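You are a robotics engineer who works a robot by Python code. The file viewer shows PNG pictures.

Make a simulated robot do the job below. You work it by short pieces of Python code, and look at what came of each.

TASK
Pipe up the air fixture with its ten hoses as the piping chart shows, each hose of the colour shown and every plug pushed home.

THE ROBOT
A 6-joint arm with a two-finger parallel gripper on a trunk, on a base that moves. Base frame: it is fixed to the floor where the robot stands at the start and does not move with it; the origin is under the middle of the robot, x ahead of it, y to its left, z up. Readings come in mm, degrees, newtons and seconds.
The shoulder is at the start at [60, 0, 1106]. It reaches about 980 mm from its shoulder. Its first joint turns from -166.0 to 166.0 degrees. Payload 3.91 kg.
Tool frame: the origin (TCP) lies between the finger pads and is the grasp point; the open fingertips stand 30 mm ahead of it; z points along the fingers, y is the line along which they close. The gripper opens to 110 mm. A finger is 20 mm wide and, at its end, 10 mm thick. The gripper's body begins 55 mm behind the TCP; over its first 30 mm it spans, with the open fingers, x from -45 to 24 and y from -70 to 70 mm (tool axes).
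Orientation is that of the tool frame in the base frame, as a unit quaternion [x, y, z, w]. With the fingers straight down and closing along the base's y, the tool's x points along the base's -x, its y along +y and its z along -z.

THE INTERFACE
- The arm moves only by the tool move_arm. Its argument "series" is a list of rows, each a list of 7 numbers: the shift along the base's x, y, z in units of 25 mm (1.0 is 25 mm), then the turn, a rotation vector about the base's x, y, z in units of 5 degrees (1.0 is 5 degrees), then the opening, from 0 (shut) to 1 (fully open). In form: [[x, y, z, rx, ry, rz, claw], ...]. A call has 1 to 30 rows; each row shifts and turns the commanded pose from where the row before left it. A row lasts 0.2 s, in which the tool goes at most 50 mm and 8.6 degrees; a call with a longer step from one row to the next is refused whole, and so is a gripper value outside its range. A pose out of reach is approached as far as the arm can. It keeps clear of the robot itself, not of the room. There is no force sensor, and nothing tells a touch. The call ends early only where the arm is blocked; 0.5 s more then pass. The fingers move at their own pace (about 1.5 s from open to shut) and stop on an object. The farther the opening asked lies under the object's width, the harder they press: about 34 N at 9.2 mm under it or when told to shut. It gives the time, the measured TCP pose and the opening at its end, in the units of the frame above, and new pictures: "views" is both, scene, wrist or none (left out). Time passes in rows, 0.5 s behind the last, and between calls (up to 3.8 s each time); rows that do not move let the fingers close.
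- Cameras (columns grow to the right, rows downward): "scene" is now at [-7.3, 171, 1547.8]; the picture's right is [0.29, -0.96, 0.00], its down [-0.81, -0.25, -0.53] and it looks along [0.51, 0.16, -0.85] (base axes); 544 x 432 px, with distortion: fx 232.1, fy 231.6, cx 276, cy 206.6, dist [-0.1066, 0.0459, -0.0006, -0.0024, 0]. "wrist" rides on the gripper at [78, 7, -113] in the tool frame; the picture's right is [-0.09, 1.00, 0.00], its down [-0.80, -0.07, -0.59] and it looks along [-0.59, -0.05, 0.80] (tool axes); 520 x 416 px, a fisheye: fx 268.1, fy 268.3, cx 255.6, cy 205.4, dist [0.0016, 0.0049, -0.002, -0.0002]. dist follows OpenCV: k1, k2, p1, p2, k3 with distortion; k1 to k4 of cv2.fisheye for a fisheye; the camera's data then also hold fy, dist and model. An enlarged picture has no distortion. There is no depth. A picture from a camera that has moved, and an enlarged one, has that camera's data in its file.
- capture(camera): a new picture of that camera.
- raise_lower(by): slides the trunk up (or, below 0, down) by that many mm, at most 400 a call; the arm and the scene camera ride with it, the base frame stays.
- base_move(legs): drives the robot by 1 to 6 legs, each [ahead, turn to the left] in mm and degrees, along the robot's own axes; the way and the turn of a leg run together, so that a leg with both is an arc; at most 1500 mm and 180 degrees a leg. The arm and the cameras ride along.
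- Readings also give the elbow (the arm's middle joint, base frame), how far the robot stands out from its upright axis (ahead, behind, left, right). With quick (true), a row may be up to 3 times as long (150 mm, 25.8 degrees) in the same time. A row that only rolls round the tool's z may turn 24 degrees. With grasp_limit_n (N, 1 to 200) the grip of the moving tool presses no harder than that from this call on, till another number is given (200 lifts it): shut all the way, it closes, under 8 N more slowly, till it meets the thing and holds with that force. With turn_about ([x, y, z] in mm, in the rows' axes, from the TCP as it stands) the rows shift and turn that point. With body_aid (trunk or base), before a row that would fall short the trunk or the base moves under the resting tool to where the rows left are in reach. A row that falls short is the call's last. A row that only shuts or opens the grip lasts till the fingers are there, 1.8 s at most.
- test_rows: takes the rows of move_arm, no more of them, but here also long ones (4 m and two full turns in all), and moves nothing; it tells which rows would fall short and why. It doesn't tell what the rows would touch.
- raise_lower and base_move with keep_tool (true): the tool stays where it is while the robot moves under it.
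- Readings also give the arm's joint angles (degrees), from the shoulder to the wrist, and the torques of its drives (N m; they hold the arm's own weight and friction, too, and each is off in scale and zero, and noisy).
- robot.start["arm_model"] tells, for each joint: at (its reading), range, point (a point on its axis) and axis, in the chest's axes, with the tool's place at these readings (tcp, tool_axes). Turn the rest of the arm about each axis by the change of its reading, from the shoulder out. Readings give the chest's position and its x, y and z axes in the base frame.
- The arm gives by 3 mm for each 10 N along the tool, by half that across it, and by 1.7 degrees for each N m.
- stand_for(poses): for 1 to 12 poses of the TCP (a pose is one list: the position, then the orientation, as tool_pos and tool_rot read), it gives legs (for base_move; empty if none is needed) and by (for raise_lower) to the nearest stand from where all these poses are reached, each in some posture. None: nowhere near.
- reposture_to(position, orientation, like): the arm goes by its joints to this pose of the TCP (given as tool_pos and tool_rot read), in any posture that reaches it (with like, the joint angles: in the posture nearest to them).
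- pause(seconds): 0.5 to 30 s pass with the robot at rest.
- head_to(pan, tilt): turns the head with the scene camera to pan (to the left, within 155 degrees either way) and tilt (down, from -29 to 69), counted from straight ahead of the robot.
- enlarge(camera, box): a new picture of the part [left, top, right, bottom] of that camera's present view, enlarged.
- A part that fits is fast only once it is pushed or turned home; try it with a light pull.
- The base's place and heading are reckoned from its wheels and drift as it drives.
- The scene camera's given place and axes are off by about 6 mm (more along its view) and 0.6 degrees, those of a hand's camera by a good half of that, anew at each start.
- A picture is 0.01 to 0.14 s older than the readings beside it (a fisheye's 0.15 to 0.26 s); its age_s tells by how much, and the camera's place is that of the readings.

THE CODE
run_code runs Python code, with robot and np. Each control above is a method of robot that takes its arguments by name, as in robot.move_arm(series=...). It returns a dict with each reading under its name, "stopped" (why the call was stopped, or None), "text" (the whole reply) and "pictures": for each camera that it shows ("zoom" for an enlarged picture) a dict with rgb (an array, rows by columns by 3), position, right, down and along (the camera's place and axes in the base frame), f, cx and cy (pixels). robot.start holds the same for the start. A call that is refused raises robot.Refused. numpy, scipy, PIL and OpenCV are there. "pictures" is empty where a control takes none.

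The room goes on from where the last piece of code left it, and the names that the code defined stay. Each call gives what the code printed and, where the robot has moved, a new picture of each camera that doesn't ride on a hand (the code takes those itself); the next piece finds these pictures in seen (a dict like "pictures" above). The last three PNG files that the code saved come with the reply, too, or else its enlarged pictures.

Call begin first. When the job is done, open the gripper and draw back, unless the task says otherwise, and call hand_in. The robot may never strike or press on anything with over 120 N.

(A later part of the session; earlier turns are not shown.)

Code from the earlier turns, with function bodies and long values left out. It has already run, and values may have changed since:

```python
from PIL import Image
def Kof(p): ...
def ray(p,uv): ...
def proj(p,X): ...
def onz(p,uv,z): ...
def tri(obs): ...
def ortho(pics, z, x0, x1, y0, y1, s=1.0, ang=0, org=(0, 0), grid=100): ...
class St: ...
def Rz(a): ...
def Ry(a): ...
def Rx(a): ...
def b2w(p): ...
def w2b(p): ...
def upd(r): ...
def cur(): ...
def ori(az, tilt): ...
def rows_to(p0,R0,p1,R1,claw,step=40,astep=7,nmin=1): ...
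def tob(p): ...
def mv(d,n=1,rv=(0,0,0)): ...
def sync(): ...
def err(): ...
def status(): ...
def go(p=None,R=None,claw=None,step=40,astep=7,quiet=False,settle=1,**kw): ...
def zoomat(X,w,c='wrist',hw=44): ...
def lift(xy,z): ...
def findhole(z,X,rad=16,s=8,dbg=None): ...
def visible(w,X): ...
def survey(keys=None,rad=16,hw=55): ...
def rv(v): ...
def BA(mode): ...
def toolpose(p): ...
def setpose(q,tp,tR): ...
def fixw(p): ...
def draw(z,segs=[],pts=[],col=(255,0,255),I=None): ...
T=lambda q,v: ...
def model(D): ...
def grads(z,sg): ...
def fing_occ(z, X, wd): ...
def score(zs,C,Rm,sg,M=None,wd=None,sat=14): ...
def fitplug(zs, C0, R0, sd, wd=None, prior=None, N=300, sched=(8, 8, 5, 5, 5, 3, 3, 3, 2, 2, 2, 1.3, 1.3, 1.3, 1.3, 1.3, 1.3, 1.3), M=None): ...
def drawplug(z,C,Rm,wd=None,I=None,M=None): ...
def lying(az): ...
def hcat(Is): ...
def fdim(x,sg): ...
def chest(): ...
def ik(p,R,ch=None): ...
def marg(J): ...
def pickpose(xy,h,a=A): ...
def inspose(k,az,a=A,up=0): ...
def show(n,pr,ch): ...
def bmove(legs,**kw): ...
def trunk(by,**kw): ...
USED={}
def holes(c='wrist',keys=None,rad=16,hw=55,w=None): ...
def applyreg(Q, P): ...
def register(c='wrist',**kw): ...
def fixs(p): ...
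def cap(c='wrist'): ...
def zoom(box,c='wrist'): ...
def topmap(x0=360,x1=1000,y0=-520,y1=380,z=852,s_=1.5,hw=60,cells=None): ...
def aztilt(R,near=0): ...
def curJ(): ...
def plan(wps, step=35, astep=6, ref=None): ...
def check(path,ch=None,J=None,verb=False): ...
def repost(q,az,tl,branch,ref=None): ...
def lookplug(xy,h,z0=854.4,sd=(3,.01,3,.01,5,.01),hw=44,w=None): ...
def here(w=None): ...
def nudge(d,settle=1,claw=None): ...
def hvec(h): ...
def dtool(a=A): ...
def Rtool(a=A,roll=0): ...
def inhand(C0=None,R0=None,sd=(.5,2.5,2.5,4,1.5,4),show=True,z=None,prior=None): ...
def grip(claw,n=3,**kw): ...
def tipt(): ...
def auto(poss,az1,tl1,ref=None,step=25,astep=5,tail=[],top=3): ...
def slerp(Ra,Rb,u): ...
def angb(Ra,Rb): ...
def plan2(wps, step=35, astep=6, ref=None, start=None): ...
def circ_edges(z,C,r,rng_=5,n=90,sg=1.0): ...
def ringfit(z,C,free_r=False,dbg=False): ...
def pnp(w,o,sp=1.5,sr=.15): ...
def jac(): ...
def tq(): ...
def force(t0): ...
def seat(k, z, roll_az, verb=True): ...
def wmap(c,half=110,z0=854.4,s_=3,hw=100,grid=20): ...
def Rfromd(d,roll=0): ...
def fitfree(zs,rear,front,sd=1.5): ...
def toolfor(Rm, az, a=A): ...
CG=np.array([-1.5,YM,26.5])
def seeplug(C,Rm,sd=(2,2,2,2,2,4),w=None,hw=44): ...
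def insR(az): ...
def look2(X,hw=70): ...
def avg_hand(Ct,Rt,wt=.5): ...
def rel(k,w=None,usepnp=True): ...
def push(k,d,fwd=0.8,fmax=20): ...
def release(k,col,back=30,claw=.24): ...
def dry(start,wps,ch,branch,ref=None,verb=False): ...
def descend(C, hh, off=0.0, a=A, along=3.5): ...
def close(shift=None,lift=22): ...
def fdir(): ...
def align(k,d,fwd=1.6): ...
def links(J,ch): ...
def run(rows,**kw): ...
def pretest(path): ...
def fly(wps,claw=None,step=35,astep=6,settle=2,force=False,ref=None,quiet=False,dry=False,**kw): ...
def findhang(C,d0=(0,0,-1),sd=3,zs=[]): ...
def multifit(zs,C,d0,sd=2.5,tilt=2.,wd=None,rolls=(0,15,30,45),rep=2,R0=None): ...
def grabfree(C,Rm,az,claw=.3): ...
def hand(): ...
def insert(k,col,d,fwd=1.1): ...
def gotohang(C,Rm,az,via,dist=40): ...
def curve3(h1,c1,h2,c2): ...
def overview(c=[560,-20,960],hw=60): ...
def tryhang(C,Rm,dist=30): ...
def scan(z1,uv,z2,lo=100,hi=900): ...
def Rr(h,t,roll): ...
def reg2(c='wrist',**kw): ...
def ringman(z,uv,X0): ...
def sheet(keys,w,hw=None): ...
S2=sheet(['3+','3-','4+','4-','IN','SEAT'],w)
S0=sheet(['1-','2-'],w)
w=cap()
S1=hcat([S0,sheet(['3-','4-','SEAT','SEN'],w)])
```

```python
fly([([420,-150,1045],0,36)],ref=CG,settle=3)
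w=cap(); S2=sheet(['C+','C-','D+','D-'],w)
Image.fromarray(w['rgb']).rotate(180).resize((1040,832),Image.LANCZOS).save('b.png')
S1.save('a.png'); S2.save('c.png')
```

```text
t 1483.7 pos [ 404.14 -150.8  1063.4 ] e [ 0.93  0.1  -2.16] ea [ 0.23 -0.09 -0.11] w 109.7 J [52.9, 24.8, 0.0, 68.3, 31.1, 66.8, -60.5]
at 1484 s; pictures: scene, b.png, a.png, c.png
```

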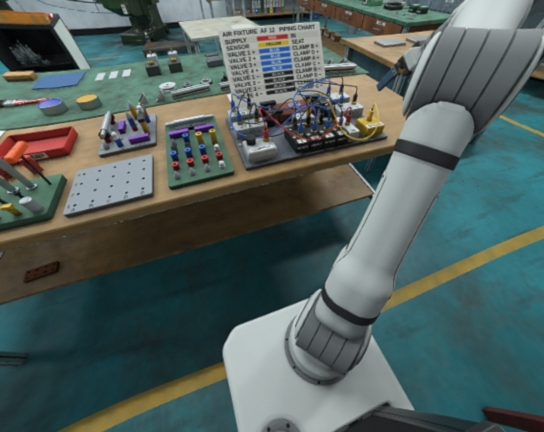

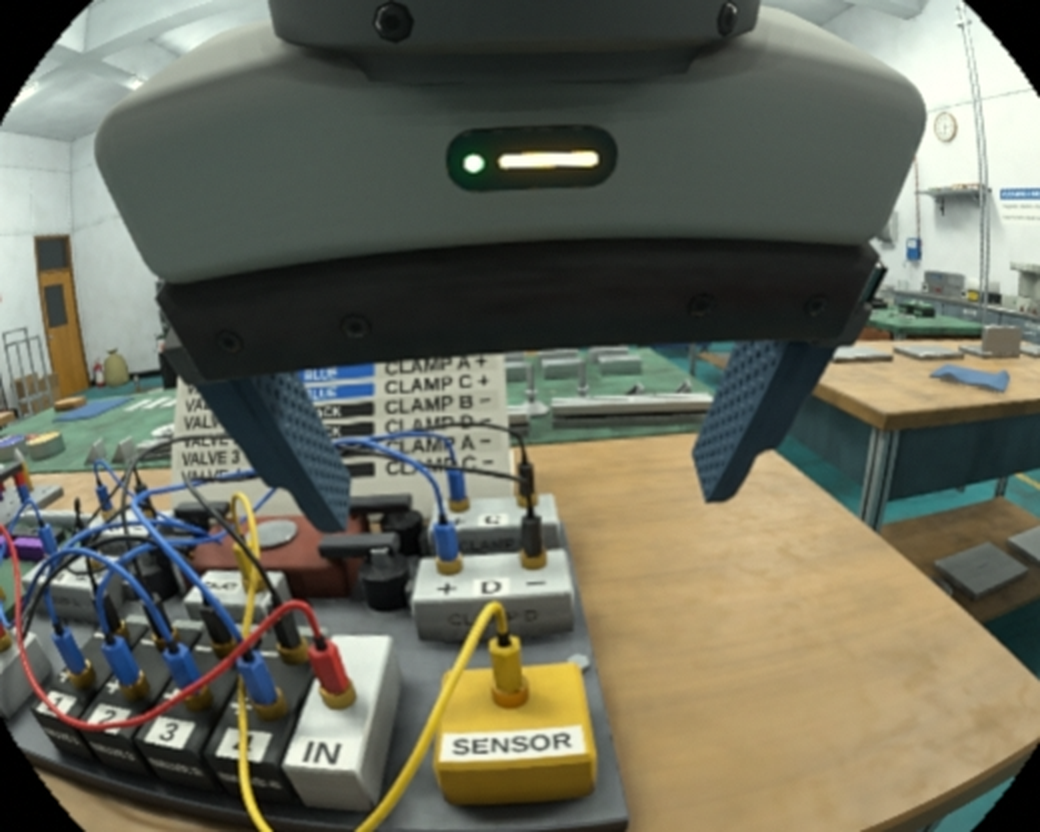

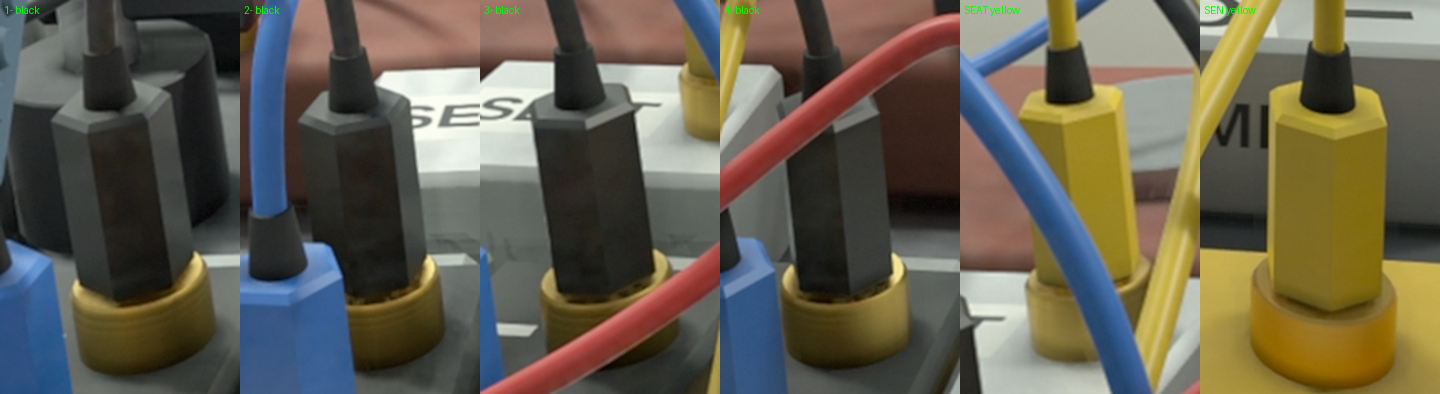

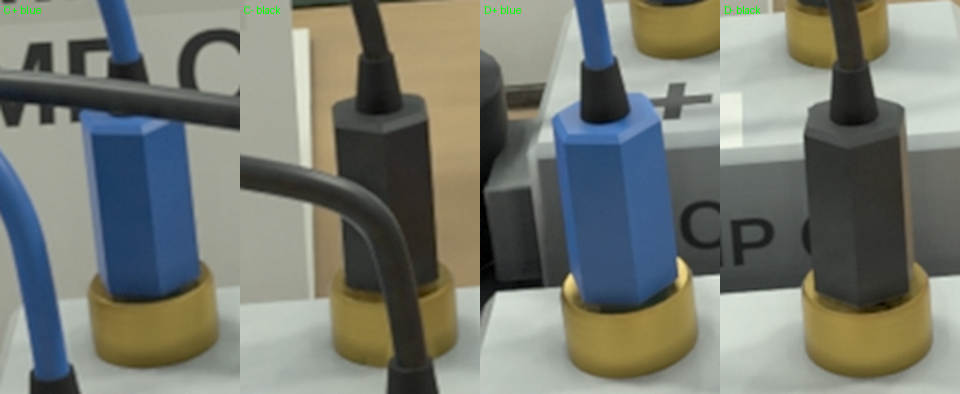

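```python
fly([([290,-130,1100],0,36)],ref=CG,settle=1)
trunk(260)
upd(robot.pause(seconds=3))
s=cap('scene')
zc=zoomat([860,60,990],s,'scene',hw=48); zf=zoomat([560,80,930],s,'scene',hw=62)
Image.fromarray(zc['rgb']).resize((816,652),Image.LANCZOS).save('a.png')
Image.fromarray(zf['rgb']).resize((1088,870),Image.LANCZOS).save('b.png')
upd(robot.head_to(pan=25,tilt=45)); s=cap('scene')
Image.fromarray(zoomat([620,850,880],s,'scene',hw=125)['rgb']).resize((1088,870),Image.LANCZOS).save('c.png')
print(USED,len(USED)); status()
```

```text
t 1485.2 pos [ 271.98 -130.46 1120.1 ] e [-1.23  0.44 -0.46] ea [ 0.14 -0.19 -0.25] w 109.7 J [64.1, 11.7, 0.0, 78.3, 33.5, 75.4, -68.8] 
chest [-117.71  310.47 1121.6    -0.53]
t 1489.3 pos [ 271.18 -132.74 1381.2 ] e [0. 0. 0.] ea [0. 0. 0.] w 109.7 J [64.1, 11.8, 0.0, 77.9, 33.4, 75.6, -68.6] 
{'C-': 'black', '4-': 'black', 'SEN': 'yellow', 'SEAT': 'yellow', 'C+': 'blue', '4+': 'blue', 'D-': 'black', '2-': 'black', 'D+': 'blue', '2+': 'blue', 'B-': 'black', '1-': 'black', 'B+': 'blue', '1+': 'blue', 'A-': 'black', '3-': 'black', 'A+': 'blue', '3+': 'blue', 'IN': 'red', 'SUP': 'red'} 20
t 1493.8 pos [ 271.18 -132.74 1381.5 ] e [0.  0.  0.3] ea [0. 0. 0.] w 109.7 J [64.1, 11.8, 0.0, 77.8, 33.4, 75.7, -68.5]
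at 1494 s; pictures: scene, a.png, b.png, c.png
```

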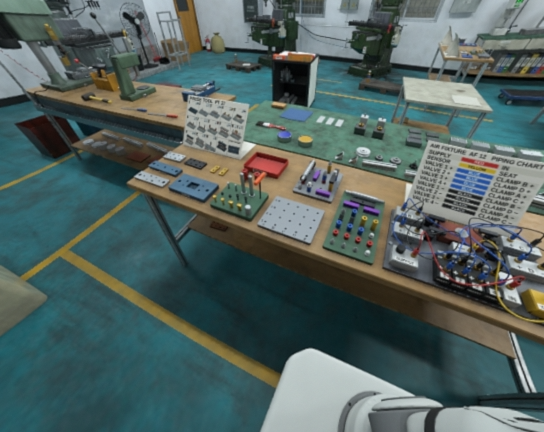

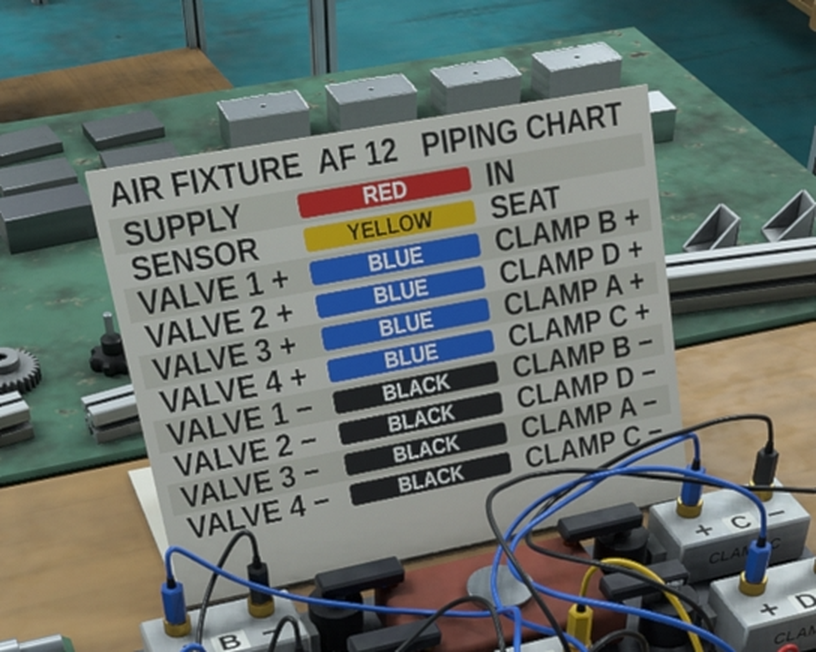

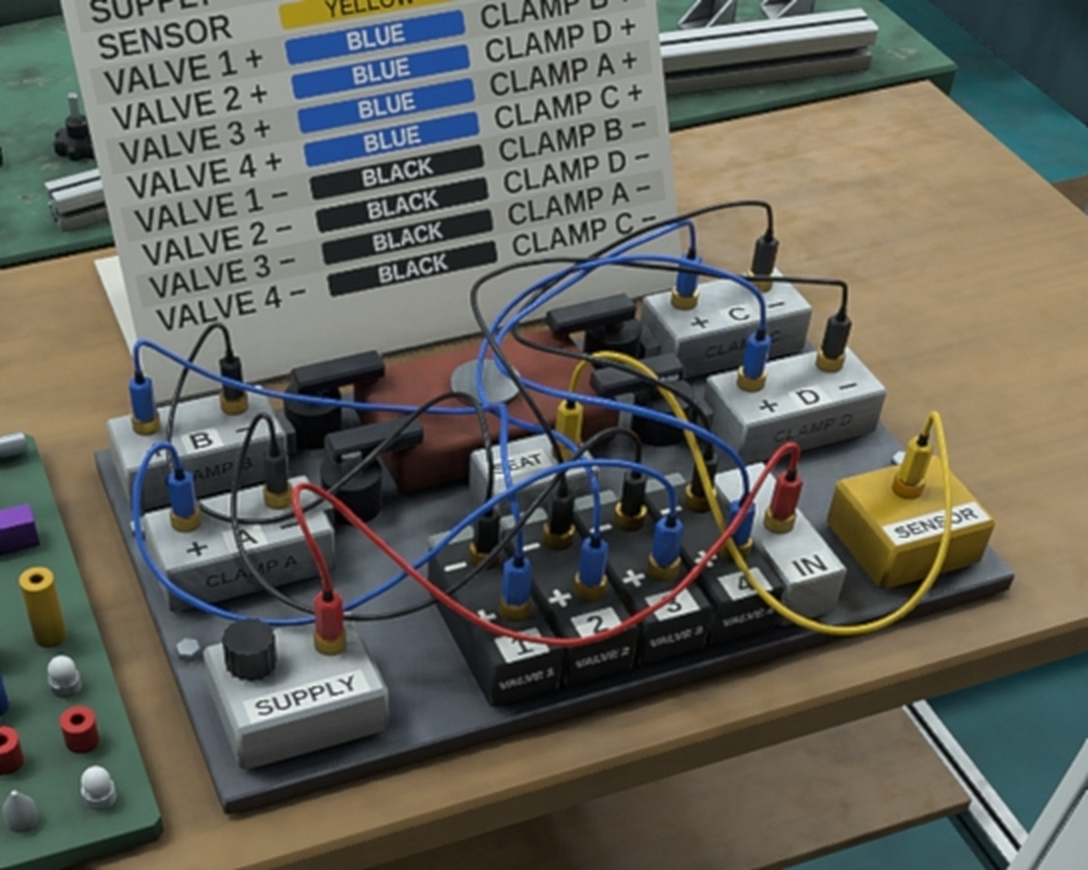

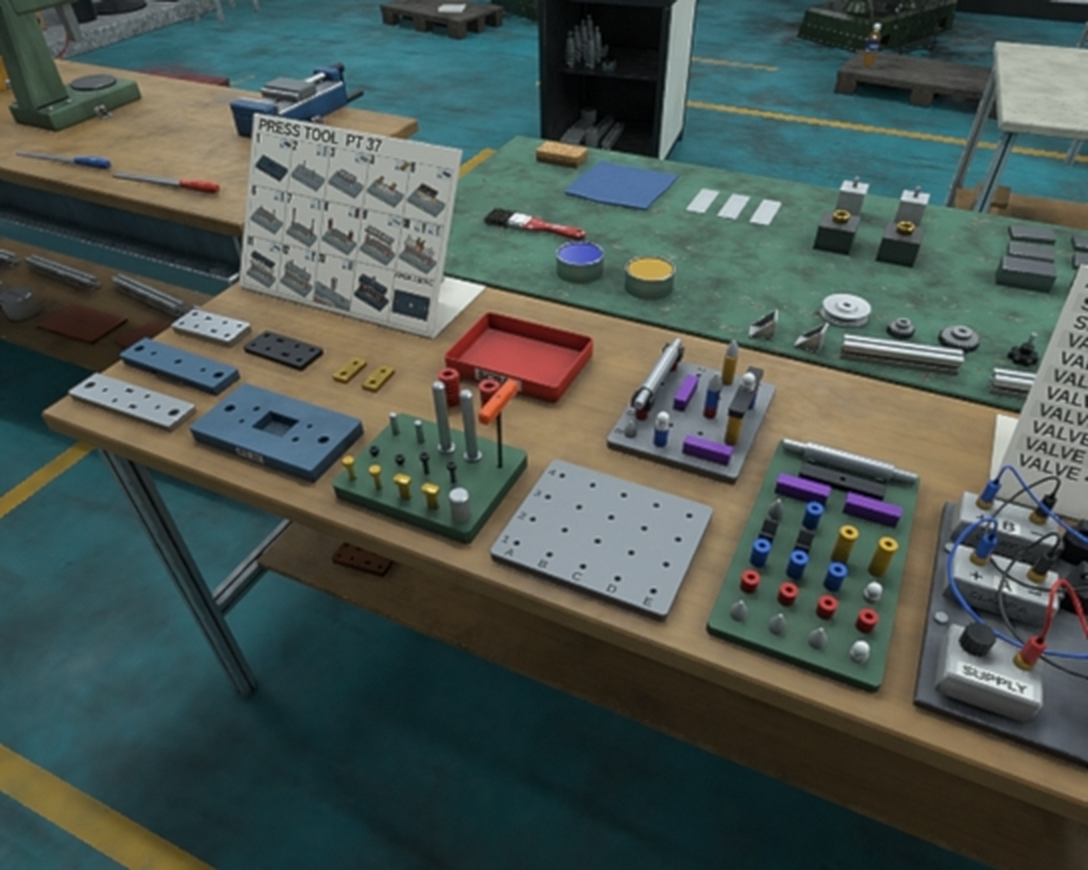

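Request:
hand_in()

```text
Handed in.
```

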